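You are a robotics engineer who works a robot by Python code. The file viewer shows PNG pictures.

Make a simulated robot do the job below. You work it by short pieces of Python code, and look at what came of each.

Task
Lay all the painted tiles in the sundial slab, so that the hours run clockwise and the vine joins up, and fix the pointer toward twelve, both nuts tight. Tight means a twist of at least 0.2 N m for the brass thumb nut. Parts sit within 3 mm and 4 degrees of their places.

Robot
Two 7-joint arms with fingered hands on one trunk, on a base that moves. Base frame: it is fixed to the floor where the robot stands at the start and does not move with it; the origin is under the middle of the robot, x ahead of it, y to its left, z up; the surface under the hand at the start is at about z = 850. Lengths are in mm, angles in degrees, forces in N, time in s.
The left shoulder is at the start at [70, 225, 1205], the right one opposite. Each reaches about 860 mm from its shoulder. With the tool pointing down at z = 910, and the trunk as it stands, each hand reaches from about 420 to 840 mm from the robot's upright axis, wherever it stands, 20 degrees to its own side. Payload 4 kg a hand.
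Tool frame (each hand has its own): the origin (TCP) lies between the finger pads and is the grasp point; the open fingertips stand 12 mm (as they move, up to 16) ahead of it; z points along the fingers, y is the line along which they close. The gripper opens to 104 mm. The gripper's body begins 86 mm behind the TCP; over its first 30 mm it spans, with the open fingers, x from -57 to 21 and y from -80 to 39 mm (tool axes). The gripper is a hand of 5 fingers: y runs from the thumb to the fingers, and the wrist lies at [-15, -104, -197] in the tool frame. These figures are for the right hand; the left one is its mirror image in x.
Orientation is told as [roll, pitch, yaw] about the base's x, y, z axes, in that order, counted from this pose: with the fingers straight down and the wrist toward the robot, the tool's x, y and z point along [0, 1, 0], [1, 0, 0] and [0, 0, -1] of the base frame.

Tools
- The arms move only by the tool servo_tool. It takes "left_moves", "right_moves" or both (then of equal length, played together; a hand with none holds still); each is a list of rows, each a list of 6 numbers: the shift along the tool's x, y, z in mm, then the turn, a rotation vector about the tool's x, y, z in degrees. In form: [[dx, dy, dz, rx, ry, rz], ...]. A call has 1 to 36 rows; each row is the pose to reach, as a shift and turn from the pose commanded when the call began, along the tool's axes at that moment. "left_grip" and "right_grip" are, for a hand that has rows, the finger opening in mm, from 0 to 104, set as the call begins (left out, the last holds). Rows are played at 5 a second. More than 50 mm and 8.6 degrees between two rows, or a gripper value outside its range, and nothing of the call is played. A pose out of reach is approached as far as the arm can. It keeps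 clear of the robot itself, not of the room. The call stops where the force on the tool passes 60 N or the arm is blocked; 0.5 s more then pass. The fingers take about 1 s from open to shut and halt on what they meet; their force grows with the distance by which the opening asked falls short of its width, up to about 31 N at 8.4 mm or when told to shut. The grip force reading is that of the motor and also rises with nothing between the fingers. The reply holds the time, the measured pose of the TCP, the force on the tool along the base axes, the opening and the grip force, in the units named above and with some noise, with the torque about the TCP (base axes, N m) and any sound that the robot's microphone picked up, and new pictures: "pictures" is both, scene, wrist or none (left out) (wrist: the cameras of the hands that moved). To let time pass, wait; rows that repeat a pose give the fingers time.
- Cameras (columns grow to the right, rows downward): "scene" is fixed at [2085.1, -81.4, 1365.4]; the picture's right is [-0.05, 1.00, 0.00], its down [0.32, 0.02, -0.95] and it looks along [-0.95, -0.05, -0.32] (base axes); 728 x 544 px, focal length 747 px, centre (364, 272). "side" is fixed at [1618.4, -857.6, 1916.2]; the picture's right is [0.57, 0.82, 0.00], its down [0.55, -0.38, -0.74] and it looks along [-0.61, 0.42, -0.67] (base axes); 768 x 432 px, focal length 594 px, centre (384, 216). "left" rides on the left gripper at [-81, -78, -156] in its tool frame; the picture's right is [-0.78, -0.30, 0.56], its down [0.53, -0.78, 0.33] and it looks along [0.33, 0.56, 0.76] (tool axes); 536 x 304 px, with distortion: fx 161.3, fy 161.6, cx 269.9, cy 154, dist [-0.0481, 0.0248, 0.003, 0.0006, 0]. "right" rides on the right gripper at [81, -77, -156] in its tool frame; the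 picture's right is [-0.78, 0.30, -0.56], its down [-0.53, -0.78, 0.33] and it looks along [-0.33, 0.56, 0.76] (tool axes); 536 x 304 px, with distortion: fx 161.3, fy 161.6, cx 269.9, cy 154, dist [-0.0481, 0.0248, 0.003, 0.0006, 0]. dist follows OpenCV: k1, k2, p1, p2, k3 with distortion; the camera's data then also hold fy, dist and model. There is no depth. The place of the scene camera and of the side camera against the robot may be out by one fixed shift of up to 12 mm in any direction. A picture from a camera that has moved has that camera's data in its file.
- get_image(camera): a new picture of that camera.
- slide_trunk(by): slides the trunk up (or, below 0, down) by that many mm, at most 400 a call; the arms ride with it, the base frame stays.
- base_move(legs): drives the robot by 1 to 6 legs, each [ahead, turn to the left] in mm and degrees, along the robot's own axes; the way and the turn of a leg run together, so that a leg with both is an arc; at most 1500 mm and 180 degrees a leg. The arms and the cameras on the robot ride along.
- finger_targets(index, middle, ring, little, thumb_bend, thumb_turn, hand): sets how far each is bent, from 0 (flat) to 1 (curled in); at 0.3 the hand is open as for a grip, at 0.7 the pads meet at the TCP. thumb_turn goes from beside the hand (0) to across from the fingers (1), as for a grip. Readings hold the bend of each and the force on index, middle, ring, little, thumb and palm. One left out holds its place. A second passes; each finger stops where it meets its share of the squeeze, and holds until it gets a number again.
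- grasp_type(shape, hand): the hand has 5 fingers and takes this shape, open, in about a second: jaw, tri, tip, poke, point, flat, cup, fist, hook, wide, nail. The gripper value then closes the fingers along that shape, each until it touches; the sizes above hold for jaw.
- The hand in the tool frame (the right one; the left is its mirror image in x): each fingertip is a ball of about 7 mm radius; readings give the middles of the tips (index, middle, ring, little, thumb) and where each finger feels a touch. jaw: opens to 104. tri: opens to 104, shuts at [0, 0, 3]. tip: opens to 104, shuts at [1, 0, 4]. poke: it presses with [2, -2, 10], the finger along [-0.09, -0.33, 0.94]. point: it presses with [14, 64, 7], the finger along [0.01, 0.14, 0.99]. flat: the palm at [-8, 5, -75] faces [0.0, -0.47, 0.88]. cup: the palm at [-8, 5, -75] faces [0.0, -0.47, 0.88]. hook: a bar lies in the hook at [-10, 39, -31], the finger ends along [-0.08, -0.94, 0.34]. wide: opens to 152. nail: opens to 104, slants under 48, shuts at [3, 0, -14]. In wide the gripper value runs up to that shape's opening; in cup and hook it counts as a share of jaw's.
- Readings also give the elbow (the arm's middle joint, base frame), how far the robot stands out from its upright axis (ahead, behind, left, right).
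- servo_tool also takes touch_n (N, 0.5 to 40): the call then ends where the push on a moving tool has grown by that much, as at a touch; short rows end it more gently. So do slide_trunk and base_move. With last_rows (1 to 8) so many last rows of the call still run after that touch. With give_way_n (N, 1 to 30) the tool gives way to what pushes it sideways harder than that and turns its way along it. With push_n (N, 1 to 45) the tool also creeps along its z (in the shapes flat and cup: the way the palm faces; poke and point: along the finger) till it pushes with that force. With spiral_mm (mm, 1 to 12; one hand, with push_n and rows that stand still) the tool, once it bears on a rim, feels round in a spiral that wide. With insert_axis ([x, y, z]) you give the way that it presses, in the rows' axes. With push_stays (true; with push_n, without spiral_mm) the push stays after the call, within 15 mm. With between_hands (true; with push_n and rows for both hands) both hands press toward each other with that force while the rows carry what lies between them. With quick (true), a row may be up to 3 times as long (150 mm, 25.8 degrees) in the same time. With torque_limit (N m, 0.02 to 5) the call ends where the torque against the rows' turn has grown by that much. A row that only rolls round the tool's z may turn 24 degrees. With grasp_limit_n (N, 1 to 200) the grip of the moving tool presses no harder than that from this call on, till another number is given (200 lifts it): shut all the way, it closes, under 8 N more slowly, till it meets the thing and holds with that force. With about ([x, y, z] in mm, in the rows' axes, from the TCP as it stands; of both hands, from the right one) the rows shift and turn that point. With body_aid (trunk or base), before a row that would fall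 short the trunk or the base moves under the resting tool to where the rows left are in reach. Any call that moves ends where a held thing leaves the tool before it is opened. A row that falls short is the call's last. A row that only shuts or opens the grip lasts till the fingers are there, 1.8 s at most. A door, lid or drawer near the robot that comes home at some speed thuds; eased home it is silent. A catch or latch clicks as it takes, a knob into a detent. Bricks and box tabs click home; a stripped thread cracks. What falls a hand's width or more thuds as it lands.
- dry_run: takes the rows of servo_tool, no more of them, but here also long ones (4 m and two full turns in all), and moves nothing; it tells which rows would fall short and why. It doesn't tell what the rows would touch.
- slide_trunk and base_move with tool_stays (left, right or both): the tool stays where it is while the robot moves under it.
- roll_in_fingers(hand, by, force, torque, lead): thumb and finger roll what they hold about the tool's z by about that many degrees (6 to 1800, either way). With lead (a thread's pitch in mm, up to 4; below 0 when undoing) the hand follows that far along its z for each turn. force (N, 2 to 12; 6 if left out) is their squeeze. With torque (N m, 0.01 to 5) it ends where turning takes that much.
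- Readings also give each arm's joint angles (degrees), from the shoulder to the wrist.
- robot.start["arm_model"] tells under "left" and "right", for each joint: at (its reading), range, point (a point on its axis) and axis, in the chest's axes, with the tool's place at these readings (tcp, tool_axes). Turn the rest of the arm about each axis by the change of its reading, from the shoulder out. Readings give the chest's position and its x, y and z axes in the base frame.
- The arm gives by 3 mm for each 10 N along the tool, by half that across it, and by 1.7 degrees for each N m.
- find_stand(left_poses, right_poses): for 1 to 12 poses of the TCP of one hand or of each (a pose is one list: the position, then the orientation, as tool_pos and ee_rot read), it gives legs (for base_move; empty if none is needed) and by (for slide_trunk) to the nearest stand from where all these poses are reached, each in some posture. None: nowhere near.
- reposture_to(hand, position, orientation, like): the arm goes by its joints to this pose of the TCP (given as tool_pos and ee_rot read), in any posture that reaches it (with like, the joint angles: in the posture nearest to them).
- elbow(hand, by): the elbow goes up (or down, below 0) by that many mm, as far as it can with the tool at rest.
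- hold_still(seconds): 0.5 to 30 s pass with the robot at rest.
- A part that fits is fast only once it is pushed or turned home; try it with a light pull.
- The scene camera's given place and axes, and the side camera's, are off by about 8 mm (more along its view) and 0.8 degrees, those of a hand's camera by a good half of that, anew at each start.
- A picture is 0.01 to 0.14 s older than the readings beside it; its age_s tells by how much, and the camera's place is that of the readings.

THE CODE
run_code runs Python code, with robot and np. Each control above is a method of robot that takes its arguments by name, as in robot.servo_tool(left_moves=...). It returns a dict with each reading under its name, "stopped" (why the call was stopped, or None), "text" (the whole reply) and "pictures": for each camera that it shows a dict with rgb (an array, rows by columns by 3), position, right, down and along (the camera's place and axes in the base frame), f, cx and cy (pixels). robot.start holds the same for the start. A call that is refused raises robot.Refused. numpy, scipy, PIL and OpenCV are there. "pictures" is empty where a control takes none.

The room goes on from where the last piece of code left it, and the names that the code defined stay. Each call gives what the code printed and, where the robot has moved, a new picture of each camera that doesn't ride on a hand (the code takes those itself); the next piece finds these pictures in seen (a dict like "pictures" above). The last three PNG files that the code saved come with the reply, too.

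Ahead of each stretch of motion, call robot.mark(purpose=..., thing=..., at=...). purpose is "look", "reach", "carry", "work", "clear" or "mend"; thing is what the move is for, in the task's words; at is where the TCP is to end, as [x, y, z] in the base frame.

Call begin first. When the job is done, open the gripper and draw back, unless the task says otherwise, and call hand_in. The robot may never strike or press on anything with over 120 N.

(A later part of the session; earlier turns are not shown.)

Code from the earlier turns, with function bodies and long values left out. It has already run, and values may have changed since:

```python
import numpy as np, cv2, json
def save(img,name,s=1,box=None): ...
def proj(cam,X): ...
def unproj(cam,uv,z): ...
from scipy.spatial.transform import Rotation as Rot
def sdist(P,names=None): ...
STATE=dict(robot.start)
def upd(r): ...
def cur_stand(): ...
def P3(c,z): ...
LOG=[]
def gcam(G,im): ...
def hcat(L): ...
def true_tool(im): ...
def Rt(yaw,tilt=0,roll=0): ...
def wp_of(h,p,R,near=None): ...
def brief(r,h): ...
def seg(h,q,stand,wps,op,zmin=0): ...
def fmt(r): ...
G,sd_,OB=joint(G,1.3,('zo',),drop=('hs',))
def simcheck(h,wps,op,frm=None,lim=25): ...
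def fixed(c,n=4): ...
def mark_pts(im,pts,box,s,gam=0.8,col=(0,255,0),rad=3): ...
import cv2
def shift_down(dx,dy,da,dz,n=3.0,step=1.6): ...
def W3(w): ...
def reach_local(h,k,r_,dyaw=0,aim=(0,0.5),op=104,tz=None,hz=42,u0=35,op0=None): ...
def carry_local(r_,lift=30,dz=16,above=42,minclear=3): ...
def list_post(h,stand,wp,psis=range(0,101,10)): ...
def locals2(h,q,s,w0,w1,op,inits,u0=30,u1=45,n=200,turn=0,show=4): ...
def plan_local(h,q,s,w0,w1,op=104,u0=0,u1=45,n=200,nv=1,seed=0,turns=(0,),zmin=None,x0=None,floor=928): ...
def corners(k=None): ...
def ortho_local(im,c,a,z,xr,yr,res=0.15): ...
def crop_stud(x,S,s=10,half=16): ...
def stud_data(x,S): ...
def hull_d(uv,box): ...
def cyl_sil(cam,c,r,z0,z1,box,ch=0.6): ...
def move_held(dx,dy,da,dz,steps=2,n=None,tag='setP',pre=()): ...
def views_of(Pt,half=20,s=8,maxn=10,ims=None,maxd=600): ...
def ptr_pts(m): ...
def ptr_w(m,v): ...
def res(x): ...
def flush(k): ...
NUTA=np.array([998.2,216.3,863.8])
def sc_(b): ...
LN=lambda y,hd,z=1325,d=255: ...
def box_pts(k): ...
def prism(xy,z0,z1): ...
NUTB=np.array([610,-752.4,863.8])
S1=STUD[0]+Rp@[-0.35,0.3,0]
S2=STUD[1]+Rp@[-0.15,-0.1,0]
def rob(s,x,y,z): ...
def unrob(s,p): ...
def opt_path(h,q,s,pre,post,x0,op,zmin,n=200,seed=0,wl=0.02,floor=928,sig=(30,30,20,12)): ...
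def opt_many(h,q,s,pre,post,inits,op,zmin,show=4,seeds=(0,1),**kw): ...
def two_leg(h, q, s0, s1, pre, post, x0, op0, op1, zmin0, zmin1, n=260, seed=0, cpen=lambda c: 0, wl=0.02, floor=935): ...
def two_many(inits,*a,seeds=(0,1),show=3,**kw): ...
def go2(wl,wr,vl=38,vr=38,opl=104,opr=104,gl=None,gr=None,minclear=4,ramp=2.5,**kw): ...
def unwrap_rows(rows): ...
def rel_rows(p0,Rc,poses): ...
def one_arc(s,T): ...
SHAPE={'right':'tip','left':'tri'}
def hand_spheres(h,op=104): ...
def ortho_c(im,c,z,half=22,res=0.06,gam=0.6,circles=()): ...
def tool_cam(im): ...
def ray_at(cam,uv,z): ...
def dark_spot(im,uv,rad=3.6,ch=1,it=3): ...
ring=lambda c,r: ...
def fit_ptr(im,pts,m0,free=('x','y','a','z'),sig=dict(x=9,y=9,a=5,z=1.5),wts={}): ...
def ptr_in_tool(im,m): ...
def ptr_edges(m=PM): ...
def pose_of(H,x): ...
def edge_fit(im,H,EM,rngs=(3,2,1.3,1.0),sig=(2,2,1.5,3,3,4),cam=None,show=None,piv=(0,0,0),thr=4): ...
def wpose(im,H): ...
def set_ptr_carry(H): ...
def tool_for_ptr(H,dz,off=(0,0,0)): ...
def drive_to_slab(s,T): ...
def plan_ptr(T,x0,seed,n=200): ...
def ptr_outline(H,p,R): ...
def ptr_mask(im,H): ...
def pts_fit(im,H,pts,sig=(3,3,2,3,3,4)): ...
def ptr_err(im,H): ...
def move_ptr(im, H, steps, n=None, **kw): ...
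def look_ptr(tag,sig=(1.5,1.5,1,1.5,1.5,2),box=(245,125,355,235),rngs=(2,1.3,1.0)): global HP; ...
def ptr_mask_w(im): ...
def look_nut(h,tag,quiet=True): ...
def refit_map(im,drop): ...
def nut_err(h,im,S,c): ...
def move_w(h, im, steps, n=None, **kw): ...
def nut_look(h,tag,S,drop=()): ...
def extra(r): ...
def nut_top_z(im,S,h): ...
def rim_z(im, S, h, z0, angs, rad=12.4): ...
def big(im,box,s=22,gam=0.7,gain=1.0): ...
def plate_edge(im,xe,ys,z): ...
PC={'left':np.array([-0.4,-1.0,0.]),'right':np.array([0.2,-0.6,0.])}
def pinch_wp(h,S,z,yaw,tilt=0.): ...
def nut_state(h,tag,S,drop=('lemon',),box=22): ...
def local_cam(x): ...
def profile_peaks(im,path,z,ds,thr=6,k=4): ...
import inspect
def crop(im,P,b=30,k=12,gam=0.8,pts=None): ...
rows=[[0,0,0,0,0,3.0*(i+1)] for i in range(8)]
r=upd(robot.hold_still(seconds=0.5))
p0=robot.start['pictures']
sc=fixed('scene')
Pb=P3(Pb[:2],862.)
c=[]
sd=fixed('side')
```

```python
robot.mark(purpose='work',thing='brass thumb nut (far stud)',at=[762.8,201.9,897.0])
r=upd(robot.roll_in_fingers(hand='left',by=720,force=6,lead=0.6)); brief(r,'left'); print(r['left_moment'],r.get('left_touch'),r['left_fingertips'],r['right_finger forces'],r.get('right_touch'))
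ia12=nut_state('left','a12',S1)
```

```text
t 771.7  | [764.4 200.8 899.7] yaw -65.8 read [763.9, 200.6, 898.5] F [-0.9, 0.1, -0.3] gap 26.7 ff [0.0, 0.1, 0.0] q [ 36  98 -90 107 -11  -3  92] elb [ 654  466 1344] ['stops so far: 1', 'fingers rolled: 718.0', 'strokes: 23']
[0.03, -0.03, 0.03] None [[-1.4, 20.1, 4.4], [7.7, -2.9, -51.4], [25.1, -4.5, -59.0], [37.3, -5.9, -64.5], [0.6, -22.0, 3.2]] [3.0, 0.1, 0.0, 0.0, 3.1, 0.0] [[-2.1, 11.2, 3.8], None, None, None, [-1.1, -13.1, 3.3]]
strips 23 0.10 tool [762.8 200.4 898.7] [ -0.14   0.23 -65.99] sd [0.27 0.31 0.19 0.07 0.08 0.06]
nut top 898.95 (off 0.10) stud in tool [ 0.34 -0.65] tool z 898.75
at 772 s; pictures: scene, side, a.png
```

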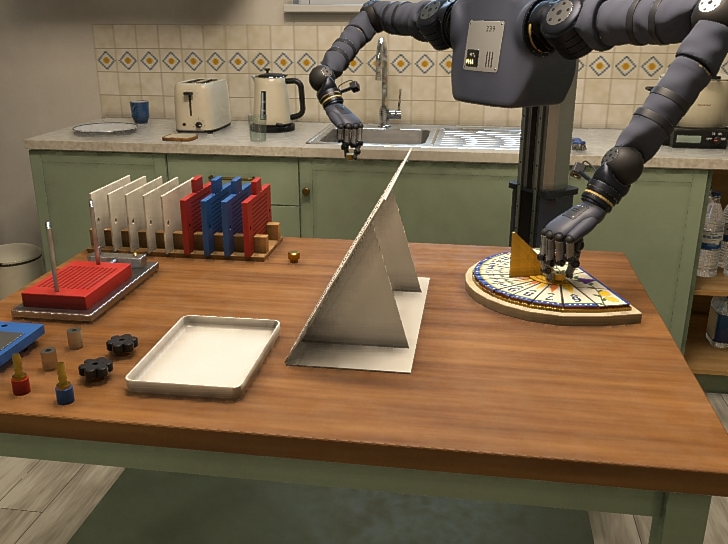

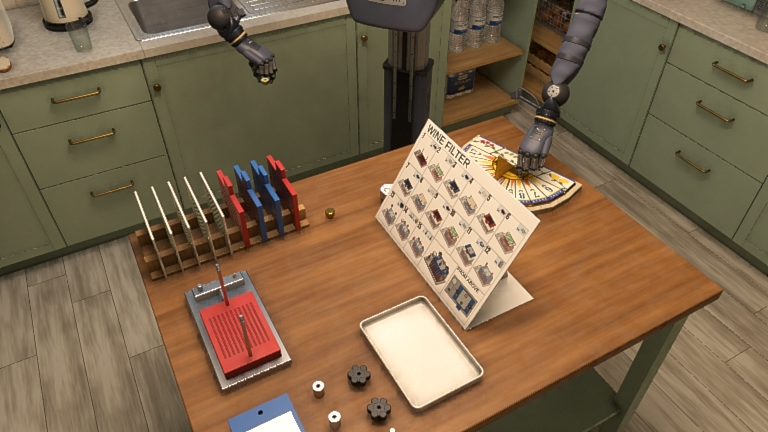

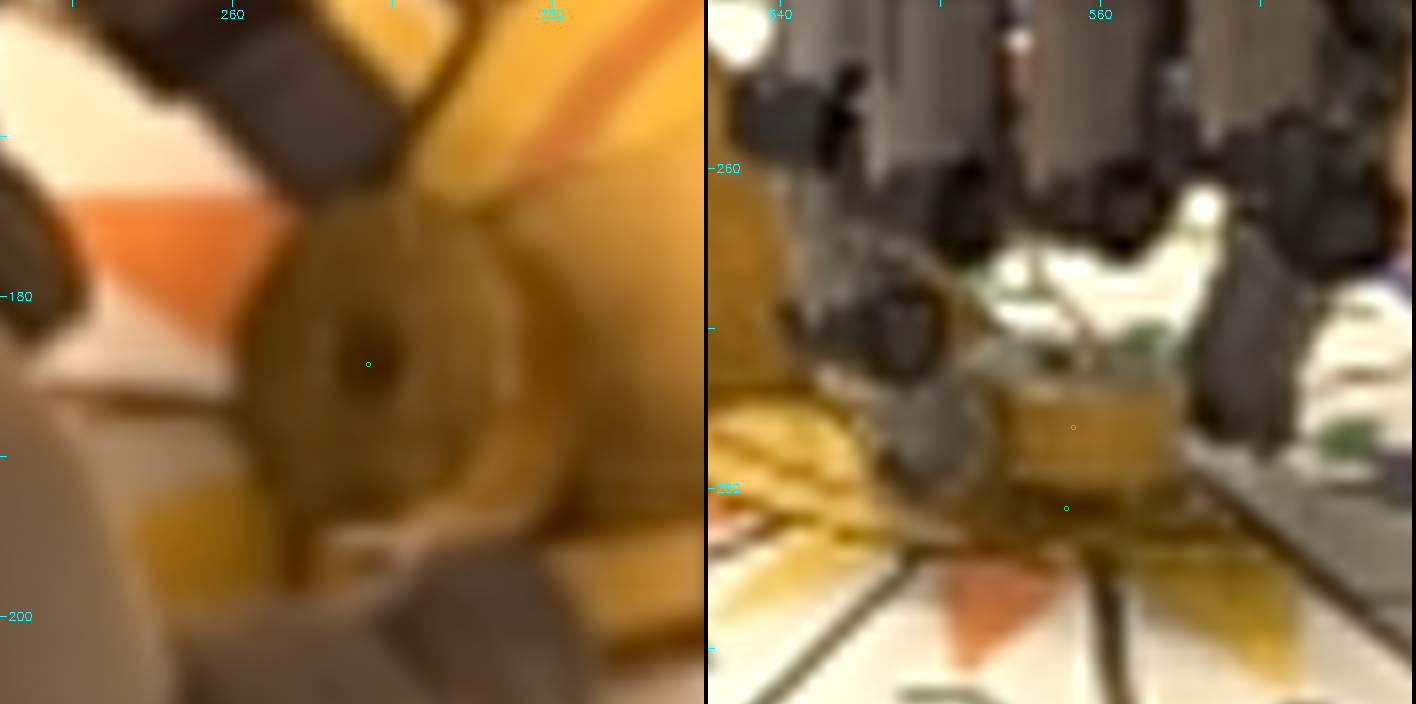

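```python
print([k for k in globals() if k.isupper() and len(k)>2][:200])
tri=[(im['tag'],im['hand'],np.round(im['tips'],1).tolist()) for im in LOG if 'tips' in im and im['tips'][1][2]>-10 and im['tips'][2][2]<-25]
print(tri[:6],len(tri))
ims=[im for im in LOG if im.get('tag','').startswith('a1')]
print([im['tag'] for im in ims])
im=ia12; cam=gcam(G,im)
def plate_pts(z):
    c=(S1+S2)/2; ex=(S1-S2)/np.linalg.norm(S1-S2); ey=np.array([-ex[1],ex[0],0])
    return np.array([c+ex*a+ey*b+[0,0,z] for a in (-53,53) for b in (-13.8,13.8)])
u,v=proj(cam,S2+[0,0,886]); u,v=int(u),int(v)
save(hcat([mark_pts(im,np.vstack([plate_pts(z)[:2],[S2+[0,0,z]]]),(u-26,v-26,u+26,v+26),10,gam=1.6,rad=2) for z in (880.3,883.3,886.3)]),'b.png')
```

```text
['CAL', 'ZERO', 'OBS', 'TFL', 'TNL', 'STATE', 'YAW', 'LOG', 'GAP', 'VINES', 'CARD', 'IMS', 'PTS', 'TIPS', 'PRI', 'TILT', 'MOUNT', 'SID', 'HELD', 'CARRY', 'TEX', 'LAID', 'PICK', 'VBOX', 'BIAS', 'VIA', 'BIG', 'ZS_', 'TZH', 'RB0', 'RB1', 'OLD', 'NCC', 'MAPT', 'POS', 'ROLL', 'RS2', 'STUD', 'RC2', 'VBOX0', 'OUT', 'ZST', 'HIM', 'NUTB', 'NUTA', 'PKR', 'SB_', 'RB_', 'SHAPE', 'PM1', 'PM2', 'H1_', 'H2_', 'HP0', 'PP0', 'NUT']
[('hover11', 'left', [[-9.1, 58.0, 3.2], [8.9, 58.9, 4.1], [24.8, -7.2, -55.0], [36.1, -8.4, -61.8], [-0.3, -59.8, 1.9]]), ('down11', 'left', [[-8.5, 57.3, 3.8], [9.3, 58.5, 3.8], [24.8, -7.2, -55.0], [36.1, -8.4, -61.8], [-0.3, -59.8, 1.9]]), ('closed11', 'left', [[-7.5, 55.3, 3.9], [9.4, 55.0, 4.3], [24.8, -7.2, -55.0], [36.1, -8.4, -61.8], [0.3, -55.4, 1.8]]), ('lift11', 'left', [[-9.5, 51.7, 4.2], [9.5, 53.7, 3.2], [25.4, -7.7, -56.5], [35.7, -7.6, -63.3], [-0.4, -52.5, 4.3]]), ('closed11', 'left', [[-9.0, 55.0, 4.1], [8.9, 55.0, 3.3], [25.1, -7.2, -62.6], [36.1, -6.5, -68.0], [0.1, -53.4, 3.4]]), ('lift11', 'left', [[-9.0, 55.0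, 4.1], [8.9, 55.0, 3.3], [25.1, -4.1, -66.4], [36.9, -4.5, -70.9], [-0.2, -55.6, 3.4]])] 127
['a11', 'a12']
at 772 s; pictures: b.png
```

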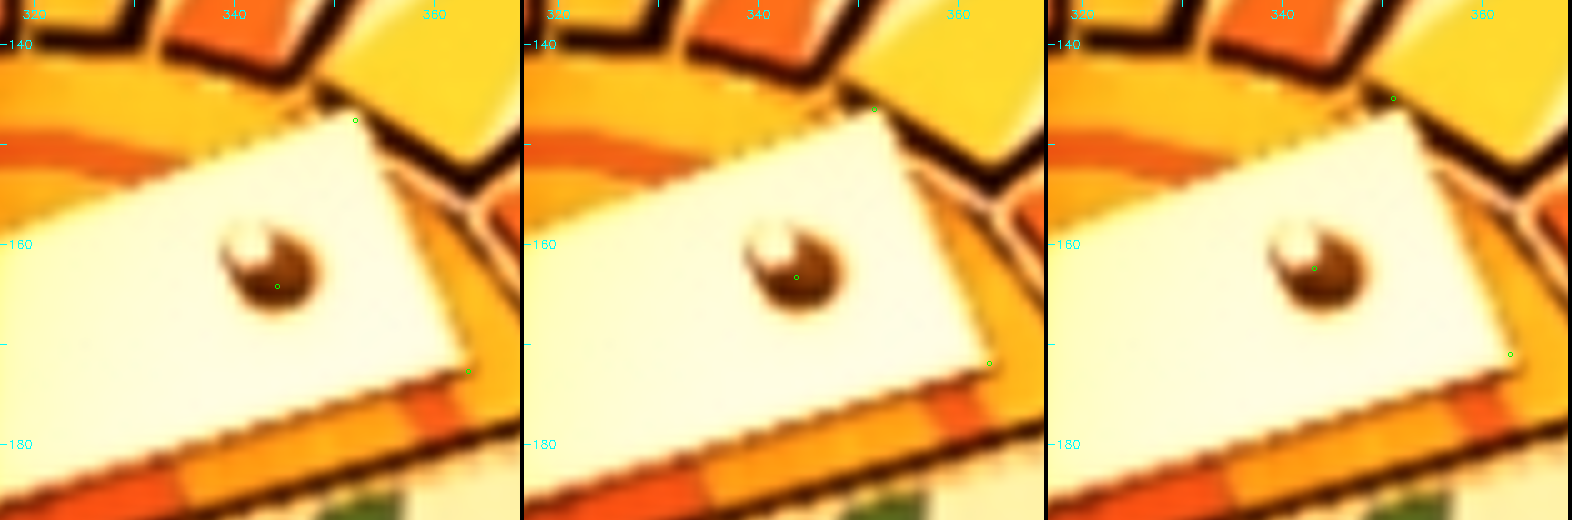

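```python
print(NUTA,NUTB)
scs=[robot.get_image(camera='scene')['pictures']['scene']['rgb'].astype(float) for i in range(10)]
sds=[robot.get_image(camera='side')['pictures']['side']['rgb'].astype(float) for i in range(6)]
a=np.mean(scs,0); b=np.mean(sds,0)
def z(x,u,v,w,k,g=0.75): return cv2.resize((255*(x[v-w:v+w,u-w:u+w]/255)**g).astype(np.uint8),None,fx=k,fy=k,interpolation=cv2.INTER_CUBIC)
save(hcat([z(a,352,152,14,18),z(b,263,79,14,18),z(a,558,276,14,18)]),'b.png')
out=[]
for N in (NUTA,NUTB):
    P=P3(np.array(N)[:2],858.)
    for nm in ('scene','side'):
        im=dict(fixed(nm)); u,v=proj(gcam(G,im),P); out.append(z(p0[nm]['rgb'].astype(float),int(u),int(v),14,12))
save(hcat(out),'c.png')
c=[]
for N in (NUTA,NUTB):
  P=P3(np.array(N)[:2],858.)
  for i,im in enumerate(LOG):
    if im.get('cam') not in ('left','right'): continue
    try:
        cam=gcam(G,im); u,v=proj(cam,P); dv=P-np.array(im['position']); d=np.linalg.norm(dv)
        if 20<u<516 and 20<v<284 and np.dot(np.array(im['along']),dv)>0.5*d and not im['mask'][int(v),int(u)]: c.append((round(d),round(np.degrees(np.arcsin(-dv[2]/d))),i,im['tag'],int(u),int(v)))
    except Exception as e: pass
print(sorted(c)[:30])
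```

```text
[998.2 216.3 863.8] [ 610.  -752.4  863.8]
[(196, 54, 128, 'downnutB', 270, 181), (196, 54, 140, 'downnutA', 270, 183), (196, 54, 141, 'closednutA', 270, 183), (198, 54, 129, 'closednutB', 270, 180), (206, 72, 67, 'hoverP7', 43, 220), (206, 72, 68, 'hoverP7b', 43, 220), (221, 60, 139, 'hovernutA', 285, 192), (222, 59, 127, 'hovernutB', 255, 189), (272, 41, 89, 'touchP8', 191, 56), (272, 41, 90, 'rel8', 191, 55), (272, 45, 32, 'hoverP10', 31, 36), (287, 43, 88, 'hoverP8', 188, 66), (299, 43, 93, 'hoverPgrape', 120, 28), (318, 35, 84, 'touchP6', 292, 111), (318, 35, 85, 'rel6', 292, 111), (327, 36, 82, 'hoverP6', 287, 113), (327, 36, 83, 'hoverP6b', 287, 113), (373, 32, 145, 'roll1A', 261, 83), (374, 32, 144, 'seatnutA', 261, 83), (376, 33, 143, 'setPnutA', 263, 84), (379, 33, 142, 'hoverPnutA', 263, 85), (380, 39, 126, 'over1', 324, 256), (383, 30, 146, 'roll2A', 237, 103), (617, 38, 134, 'heldptr', 266, 110), (766, 12, 18, 'closed16', 161, 101), (780, 15, 17, 'hover16', 172, 107), (787, 12, 13, 'closed9', 180, 67), (792, 11, 87, 'closed8', 376, 99), (800, 14, 86, 'hover8', 367, 104), (800, 15, 12, 'hover9b', 191, 77)]
at 772 s; pictures: b.png, c.png
```

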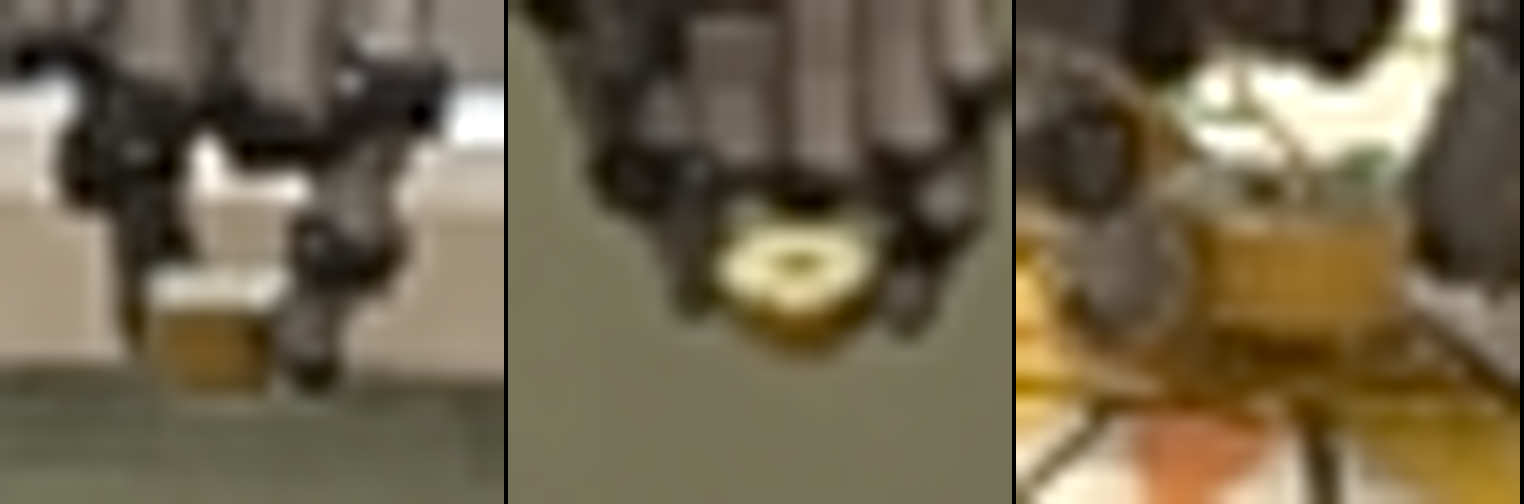

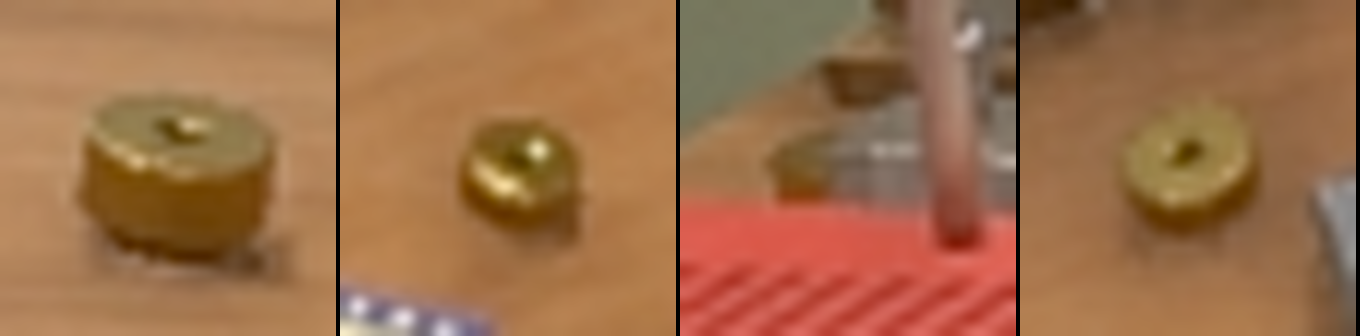

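```python
SHAPE['left']='tri'
p,R=true_tool(ia12)
print(p, wp_of('left',p,R))
def P_(z,yaw): return pinch_wp('left',S1,z,yaw,0.)
for name,wps,op,frm in (('open at 917',[P_(917.5,-66)],104,P_(917,-66)),
                    ('down',[P_(908,-52),P_(898.3,-42)],70,P_(917,-66)),
                    ('turn',[P_(898.3,-60),P_(898.3,-85)],25,P_(898.3,-42))):
    try: print(name,simcheck('left',wps,op,frm=frm))
    except Exception as e: print(name,'EXC',e)
SHAPE['left']='tip'
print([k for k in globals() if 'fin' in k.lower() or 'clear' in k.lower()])
```

```text
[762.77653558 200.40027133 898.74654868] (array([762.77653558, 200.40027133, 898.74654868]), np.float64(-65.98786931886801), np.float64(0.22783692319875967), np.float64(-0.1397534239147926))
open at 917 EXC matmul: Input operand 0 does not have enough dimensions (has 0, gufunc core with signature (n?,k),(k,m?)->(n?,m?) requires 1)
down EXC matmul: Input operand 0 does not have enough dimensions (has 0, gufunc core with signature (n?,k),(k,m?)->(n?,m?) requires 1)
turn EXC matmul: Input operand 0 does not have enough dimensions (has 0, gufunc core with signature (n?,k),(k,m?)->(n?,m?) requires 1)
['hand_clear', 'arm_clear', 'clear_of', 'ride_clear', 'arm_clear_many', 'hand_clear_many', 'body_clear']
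at 772 s; pictures: none, as the robot has not moved
```

```python
SHAPE['left']='tri'
q=np.array(STATE['left_joint angles']); st=cur_stand()
for name,wps,op in (('open at 917',[P_(917,-66),P_(917.5,-66)],104),
                    ('down',[P_(917,-66),P_(908,-52),P_(898.3,-42)],70),
                    ('turn',[P_(898.3,-42),P_(898.3,-60),P_(898.3,-85)],25)):
    try: s=seg('left',q,st,wps,op); print(name,fmt(s))
    except Exception as e: print(name,'EXC',e)
SHAPE['left']='tip'
```

```text
open at 917 EXC tuple indices must be integers or slices, not str
down EXC tuple indices must be integers or slices, not str
turn EXC tuple indices must be integers or slices, not str
at 772 s; pictures: none, as the robot has not moved
```

```python
SHAPE['left']='tri'
def hclear(h,wp,op):
    S=hand_spheres(h,op); P=wp[0]+S[:,:3]@Rt(*wp[1:]).T
    d={k:round(float((v-S[:,3]).min()),1) for k,v in sdist(P).items()}
    return {k:v for k,v in d.items() if v<40}
for name,wps,op in (('open at 917',[P_(917,-66),P_(917.5,-66)],104),
                    ('down',[P_(917,-66),P_(908,-52),P_(898.3,-42)],70),
                    ('turn',[P_(898.3,-42),P_(898.3,-60),P_(898.3,-85)],25)):
    s=seg('left',q,st,wps,op); print(name,[ (fmt(x) if isinstance(x,dict) else np.shape(x)) for x in s]); print('   ',[hclear('left',w,op) for w in wps])
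SHAPE['left']='tip'
```

```text
open at 917 [(7,), 'm42(J4) arm 175 table hand 25 ptr body 275 err 0 dq 7 n 1 q [30, 101, -83, 110, -8, -2, 90]']
    [{'ptr': 25.3}, {'ptr': 25.3}]
down [(7,), 'm37(J4) arm 156 table hand 13 ptr body 262 err 1 dq 6 n 3 q [36, 98, -91, 115, -4, -25, 104]']
    [{'stud1': 29.6, 'ptr': 25.3}, {'stud1': 26.8, 'ptr': 23.0}, {'stud1': 25.4, 'ptr': 13.5}]
turn [(7,), 'm38(J4) arm 156 table hand 8 stud1 body 263 err 1 dq 18 n 5 q [35, 97, -88, 101, -18, 15, 84]']
    [{'stud1': 7.1, 'ptr': 19.4}, {'stud1': 8.5, 'ptr': 24.2}, {'stud1': 7.7, 'ptr': 9.2}]
at 772 s; pictures: none, as the robot has not moved
```

```python
def rows_to(h,im,wps):
    p,R=true_tool(im); rows=[]
    for w in wps:
        R2=Rt(*w[1:]); rows.append([float(v) for v in np.r_[R.T@(w[0]-p),np.degrees(Rot.from_matrix(R.T@R2).as_rotvec())]])
    return rows
robot.mark(purpose='reach',thing='brass thumb nut (far stud), three-finger grip',at=[762.8,201.9,898.3])
r=upd(robot.servo_tool(left_moves=rows_to('left',ia12,[P_(905,-66),P_(914,-64),P_(917.5,-60)]),left_grip=42)); brief(r,'left')
r=upd(robot.grasp_type(shape='tri',hand='left')); SHAPE['left']='tri'; brief(r,'left'); print(r['left_fingertips'])
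ia13=nut_state('left','a13',S1)
```

```text
t 772.7  | [763.3 202.1 917.5] yaw -59.7 read [764.2, 202.4, 916.9] F [0.8, -0.3, -0.4] gap 41.4 ff [0.1, 0.0, 0.0] q [ 33 101 -86 112  -7  -7  93] elb [ 648  468 1364] ['stops so far: 1']
t 773.6  | [763.3 202.1 917.1] yaw -59.8 read [764.2, 202.5, 916.5] F [0.4, 0.7, -0.4] gap 96.3 ff [0.0, 0.0, 0.0] q [ 33 101 -86 111  -7  -7  93] elb [ 648  468 1364] ['stops so far: 1']
[[-7.9, 57.5, 2.5], [9.5, 53.6, 3.6], [25.0, -7.3, -55.4], [35.6, -8.0, -62.3], [-0.4, -59.9, 1.1]]
strips 152 0.08 tool [762.7 202.1 916.4] [ -0.    -0.23 -59.91] sd [0.22 0.32 0.14 0.06 0.06 0.06]
nut top 898.80 (off 0.30) stud in tool [-0.25  0.92] tool z 916.39
at 774 s; pictures: scene, side, a.png
```

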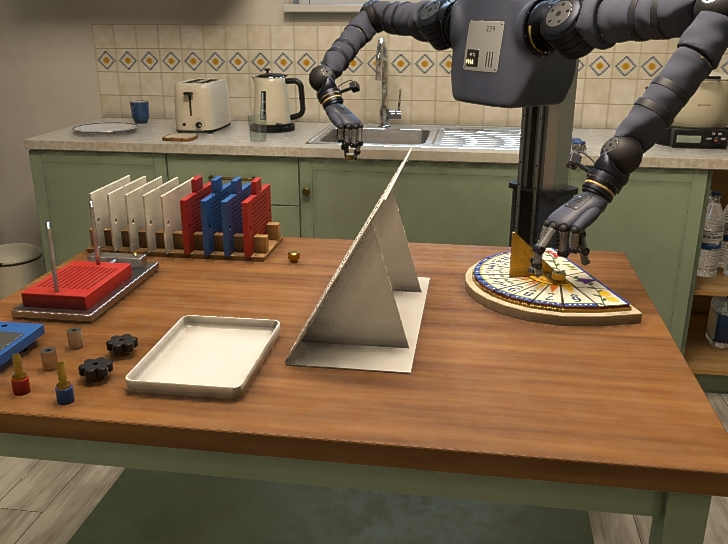

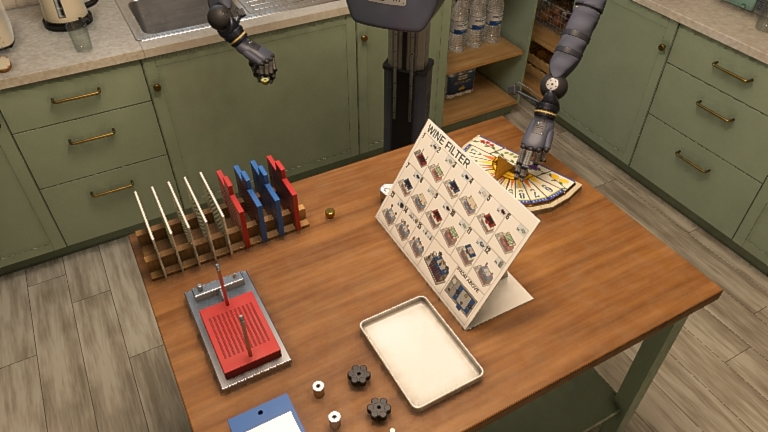

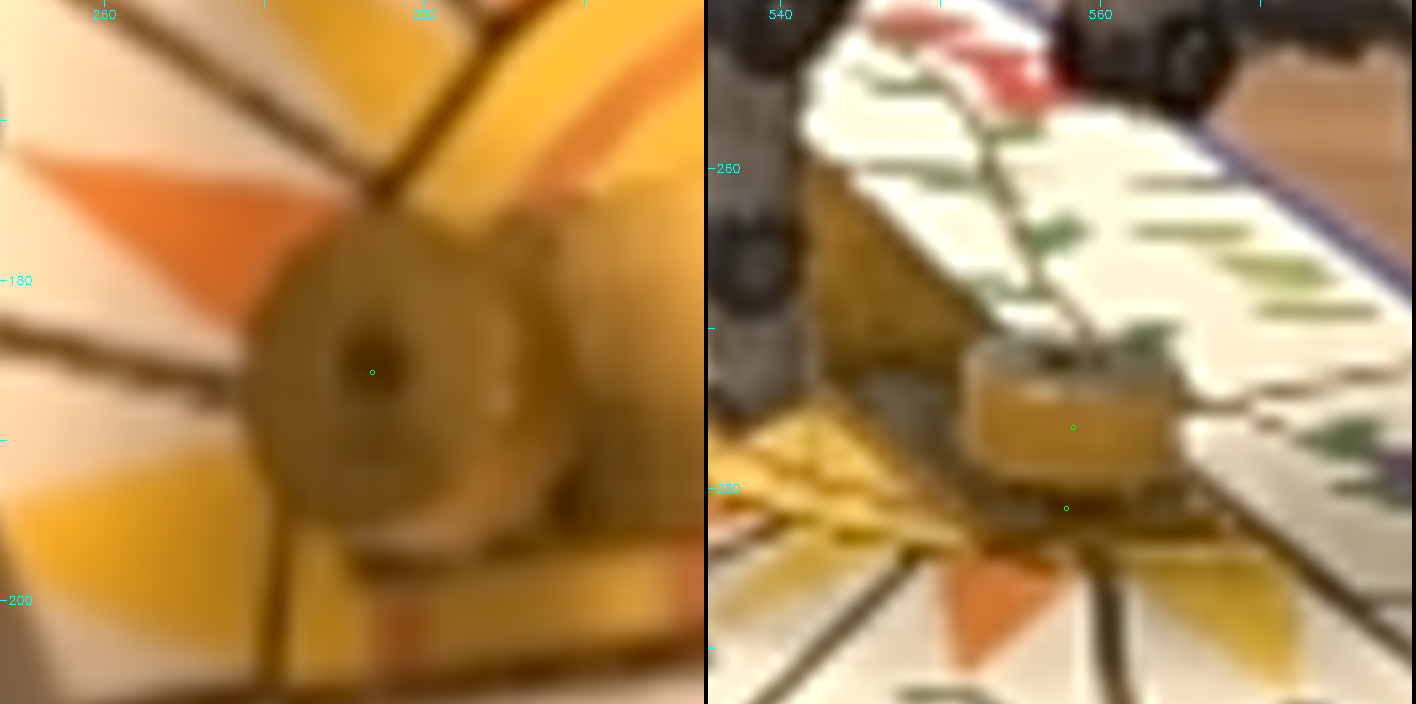

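```python
PC['left']=np.array([0.2,0.0,0.])
rows=rows_to('left',ia13,[P_(915,-56),P_(910,-50),P_(904,-45),P_(900,-42.5),P_(898.3,-42)])
r=upd(robot.servo_tool(left_moves=rows,left_grip=40,touch_n=4)); brief(r,'left'); print(r.get('left_touch'),r['left_fingertips'])
ia14=nut_state('left','a14',S1)
```

```text
t 775.3  | [762.9 201.8 900.2] yaw -41.7 read [764.5, 202.1, 898.5] F [0.2, 0.3, 0.0] gap 41.7 ff [0.0, 0.0, 0.0] q [ 36  98 -91 115  -4 -25 104] elb [ 656  463 1344] ['stops so far: 1']
None [[-9.3, 26.1, 4.2], [8.6, 26.5, 3.7], [24.9, -6.6, -55.3], [35.6, -8.0, -62.3], [0.5, -30.0, 3.0]]
strips 23 0.10 tool [762.4 201.3 898.7] [ -0.17   0.24 -41.95] sd [0.25 0.33 0.17 0.08 0.07 0.07]
nut top 899.15 (off 0.70) stud in tool [ 0.03 -0.66] tool z 898.71
at 775 s; pictures: scene, side, a.png
```

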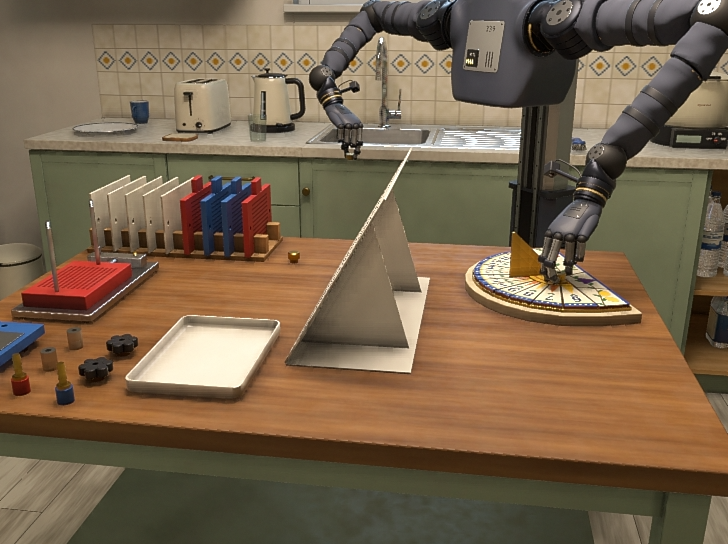

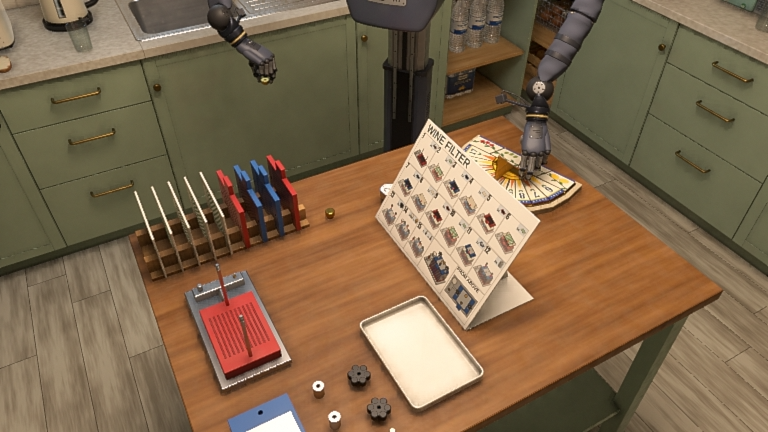

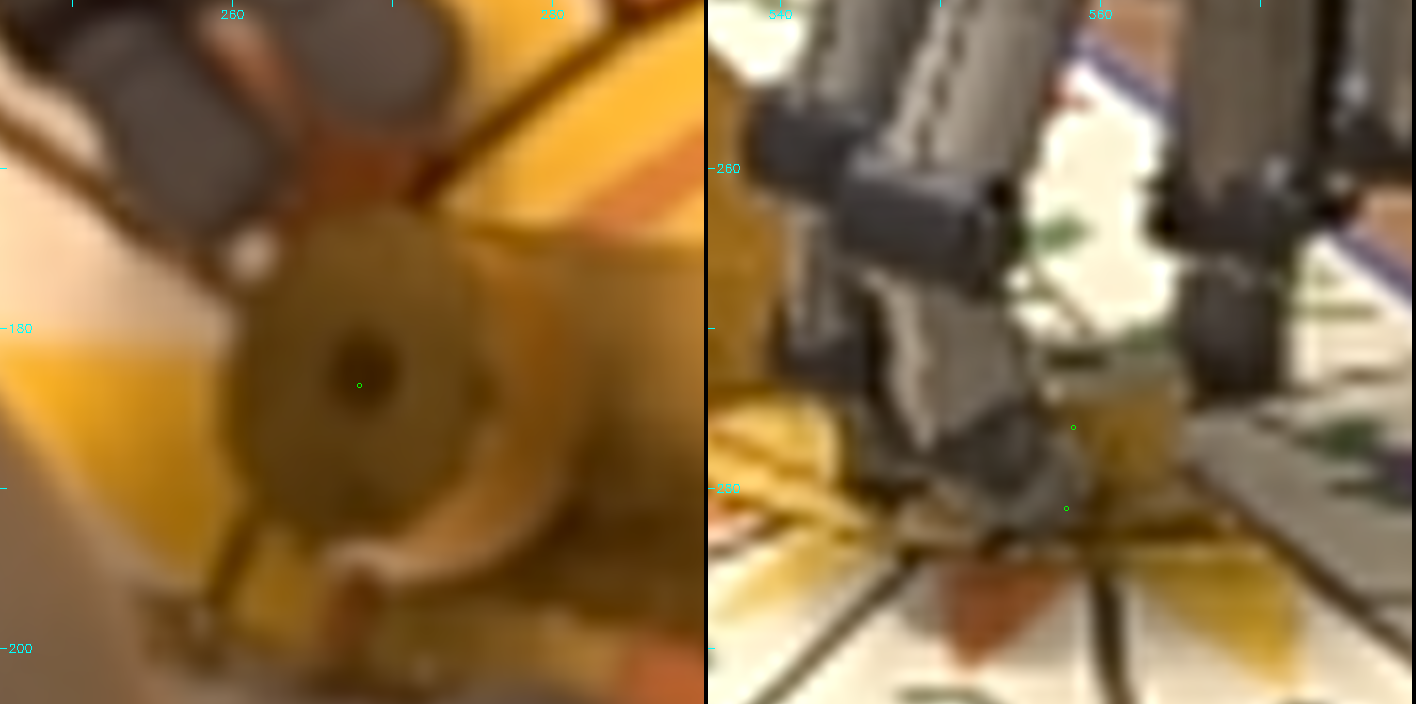

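```python
robot.mark(purpose='work',thing='brass thumb nut (far stud), tighten',at=[762.4,201.3,898.7])
r=upd(robot.servo_tool(left_moves=[[0,0,0,0,0,0]]*6,left_grip=6,grasp_limit_n=24)); brief(r,'left'); print(r['left_moment'],r.get('left_touch'),r['left_fingertips'],extra(r)); print([l for l in r['text'].split('\n') if 'mean' in l])
```

```text
t 777.5  | [762.9 201.9 900. ] yaw -41.7 read [764.5, 202.2, 898.4] F [0.2, 1.0, -0.9] gap 15.1 ff [7.7, 5.9, 14.6] q [ 36  98 -91 115  -4 -25 104] elb [ 656  463 1344] ['stops so far: 1']
[0.0, -0.01, 0.02] [[-7.8, 10.1, 3.5], [6.3, 9.2, 3.4], None, None, [-0.3, -10.8, 3.0]] [[-9.1, 13.7, 4.3], [8.7, 12.7, 2.9], [24.8, -4.4, -64.8], [37.3, -6.2, -69.8], [-0.2, -16.4, 2.1]] ['t: 777.5', "left joints allow a turn about the tool's z of: [320.0, -130.0]", 'stops so far: 1']
['left_mean force: [-0.49, 0.64, 0.0]', 'right_mean force: [0.08, 0.21, -0.51]']
at 778 s; pictures: scene, side
```

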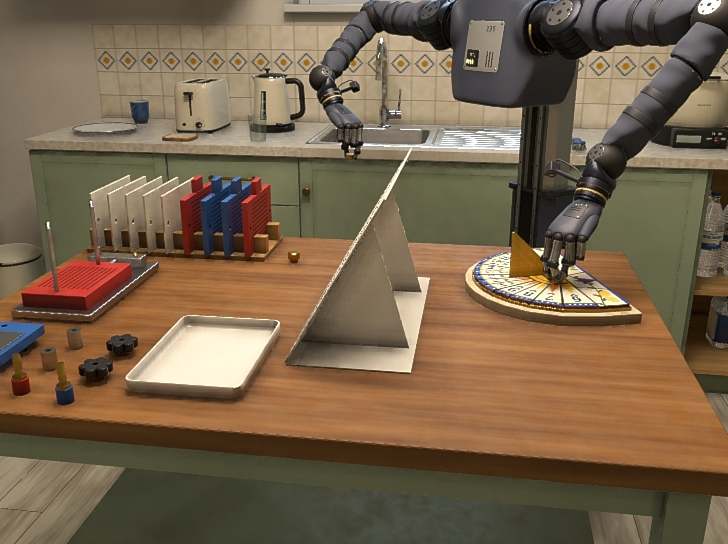

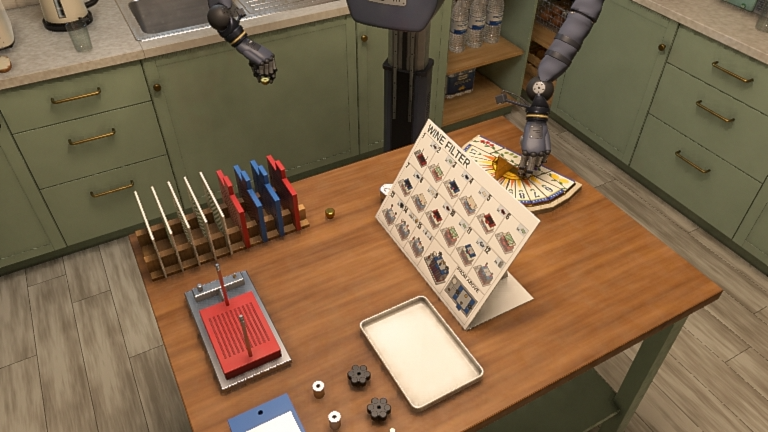

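```python
rows=[[0,0,0,0,0,2.0*(i+1)] for i in range(19)]
r=upd(robot.servo_tool(left_moves=rows,torque_limit=0.28,about=[-0.2,0.6,0])); brief(r,'left'); print(r['left_moment'],r.get('left_touch'),r['left_fingertips'],extra(r))
Ms=[]
for i in range(6):
    rr=robot.get_image(camera='left'); 
    if 'left_moment' in rr: Ms.append(rr['left_moment'])
print(Ms)
```

```text
t 784.0  | [762.9 202.6 899.3] yaw -79.6 read [764.8, 202.6, 898.5] F [-1.0, 2.1, -0.1] gap 14.0 ff [12.7, 14.6, 23.4] q [ 40  98 -92 102 -18  10  88] elb [ 655  465 1345] ['stops so far: 1']
[0.04, 0.0, 0.24] [[-6.4, 11.1, 3.3], [6.7, 8.9, 2.8], None, None, [2.1, -9.7, 2.5]] [[-8.8, 13.6, 3.6], [9.6, 11.7, 2.6], [24.1, -3.8, -66.3], [36.8, -6.6, -71.4], [1.0, -15.6, 1.8]] ['t: 784.0', "left joints allow a turn about the tool's z of: [280.0, -170.0]", 'stops so far: 1']
[]
at 784 s; pictures: scene, side
```

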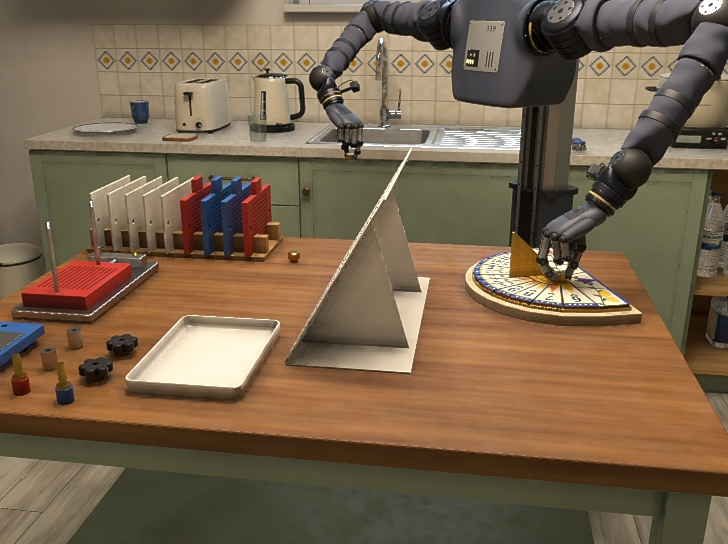

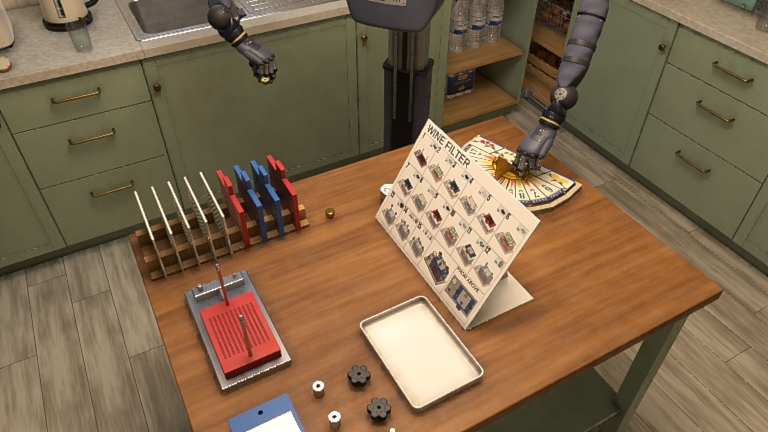

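```python
rows=[[0,0,0,0,0,2.0*(i+1)] for i in range(4)]
r=upd(robot.servo_tool(left_moves=rows,torque_limit=0.12,about=[-0.2,0.6,0])); brief(r,'left'); print(r['left_moment'],r.get('left_touch'),r['left_fingertips'],extra(r))
r=upd(robot.hold_still(seconds=0.5)); print(r['left_moment'],r['left_finger forces']); print(r['text'])
```

```text
t 785.0  | [764.1 201.5 898.5] yaw -87.3 read [764.6, 202.0, 898.2] F [-0.3, 0.9, 1.6] gap 14.3 ff [16.7, 18.5, 24.1] q [ 40  96 -91  99 -21  18  85] elb [ 658  463 1338] ['stops so far: 1']
[0.02, -0.02, 0.25] [[-6.0, 11.2, 4.2], [7.0, 8.3, 2.4], None, None, [0.5, -11.1, 3.1]] [[-7.4, 15.0, 4.2], [8.5, 10.9, 3.3], [24.1, -3.8, -66.3], [36.8, -6.6, -71.4], [-1.5, -15.6, 3.2]] ['t: 785.0', "left joints allow a turn about the tool's z of: [270.0, -180.0]", 'stops so far: 1']
[-0.01, -0.02, 0.25] [16.8, 19.3, 0.0, 0.0, 23.7, 0.0]
t: 785.5
left_tool_pos: [764.6, 202.0, 898.2]
left_ee_rot: [0.0, -0.1, -87.3]
left_ft_force: [2.0, 1.6, 0.4]
left_mean force: [0.44, 1.33, 0.21]
left_moment: [-0.01, -0.02, 0.25]
left_finger_gap: 14.3
left_grip_force: 23.8
left_shape: tri
left_bend: [0.64, 0.68, 1.0, 1.0, 0.63, 1.0]
left_finger forces: [16.8, 19.3, 0.0, 0.0, 23.7, 0.0]
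left_fingertips: [[-7.4, 15.0, 4.2], [8.5, 10.9, 3.3], [24.1, -3.8, -66.3], [36.8, -6.6, -71.4], [-1.5, -15.6, 3.2]]
left_touch: [[-6.1, 9.8, 4.5], [5.7, 8.4, 3.6], -, -, [-0.4, -11.2, 2.6]]
left_joint angles: [39.7, 96.5, -90.9, 99.1, -20.8, 17.6, 84.9]
left_elbow: [658.5, 462.7, 1337.5]
right_tool_pos: [50.5, -233.9, 985.5]
right_ee_rot: [0.2, -0.9, 42.5]
right_ft_force: [0.7, 0.5, -0.3]
right_mean force: [-0.14, -0.41, -0.45]
right_moment: [0.03, 0.02, 0.02]
right_finger_gap: 20.5
right_grip_force: 4.0
right_shape: tip
right_bend: [0.62, 0.99, 1.0, 1.0, 0.62, 1.0]
right_finger forces: [3.0, 0.1, 0.0, 0.1, 3.1, 0.0]
right_fingertips: [[0.8, 15.7, 4.2], [-8.5, -2.7, -56.7], [-24.9, -4.7, -62.2], [-36.6, -5.4, -67.9], [0.0, -18.1, 3.4]]
right_touch: [[-0.8, 11.5, 3.8], -, -, -, [-0.5, -11.7, 3.1]]
right_joint angles: [42.4, 96.4, -75.1, 120.3, -58.2, 54.1, 85.3]
right_elbow: [-247.0, -179.5, 1340.5]
trunk travel left (down, up): [-820.0, 120.0]
robot x, y, heading: [172.7, 189.7, -54.7]
stands out: [387.0, 270.0, 619.0, 620.0]
chest position: [171.5, 190.4, 1325.0]
chest axes: [[0.5775, -0.8164, 0.0], [0.8164, 0.5775, -0.0002], [0.0001, 0.0001, 1.0]]
stops so far: 1
at 786 s; pictures: scene, side
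```

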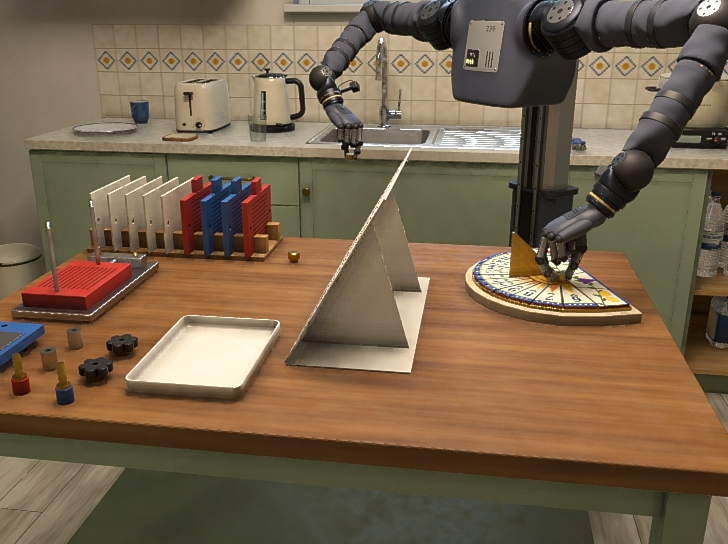

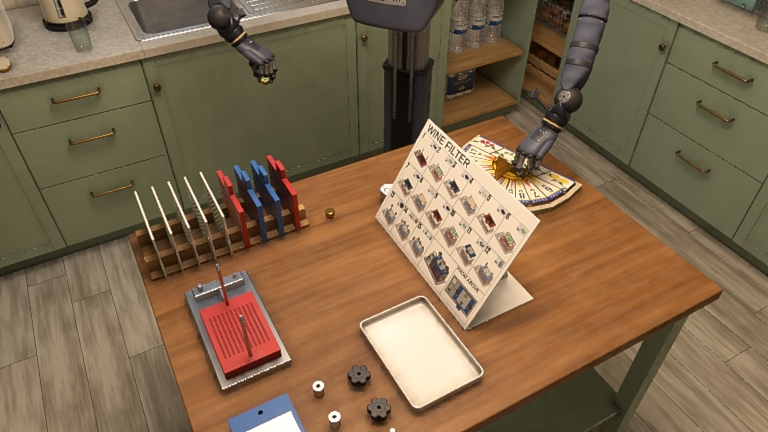

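```python
r=upd(robot.servo_tool(left_moves=[[0,0,0,0,0,0]],left_grip=36)); brief(r,'left'); print(r['left_moment'],r.get('left_touch'))
ia15=nut_state('left','a15',S1)
rows=rows_to('left',ia15,[P_(898.3,y) for y in (-80,-68,-55,-45,-42)])
r=upd(robot.servo_tool(left_moves=rows)); brief(r,'left'); print(r['left_moment'],r.get('left_touch'))
ia16=nut_state('left','a16',S1)
```

```text
t 787.0  | [762.4 201.8 899.9] yaw -87.8 read [764.4, 201.7, 898.1] F [0.4, -0.7, 0.5] gap 36.3 ff [0.0, 0.1, 0.1] q [ 40  96 -91  99 -21  18  85] elb [ 657  462 1339] ['stops so far: 1']
[0.01, -0.01, 0.01] None
strips 58 0.23 tool [762.8 201.7 897.6] [-3.500e-01 -5.000e-02 -8.798e+01] sd [0.25 0.29 0.14 0.07 0.06 0.05]
nut top 898.65 (off 0.25) stud in tool [-0.95 -0.23] tool z 897.60
t 788.4  | [764.2 201.8 900.2] yaw -41.8 read [764.5, 201.8, 900.5] F [0.3, 0.4, 0.5] gap 36.1 ff [0.0, 0.0, 0.0] q [ 36  98 -92 115  -4 -25 104] elb [ 655  464 1343] ['stops so far: 1']
[-0.03, 0.02, -0.02] None
strips 23 0.10 tool [762.8 201.3 900. ] [  0.19  -0.05 -42.07] sd [0.25 0.32 0.17 0.08 0.07 0.06]
nut top 899.20 (off 0.72) stud in tool [-0.24 -0.95] tool z 900.01
at 788 s; pictures: scene, side, a.png
```

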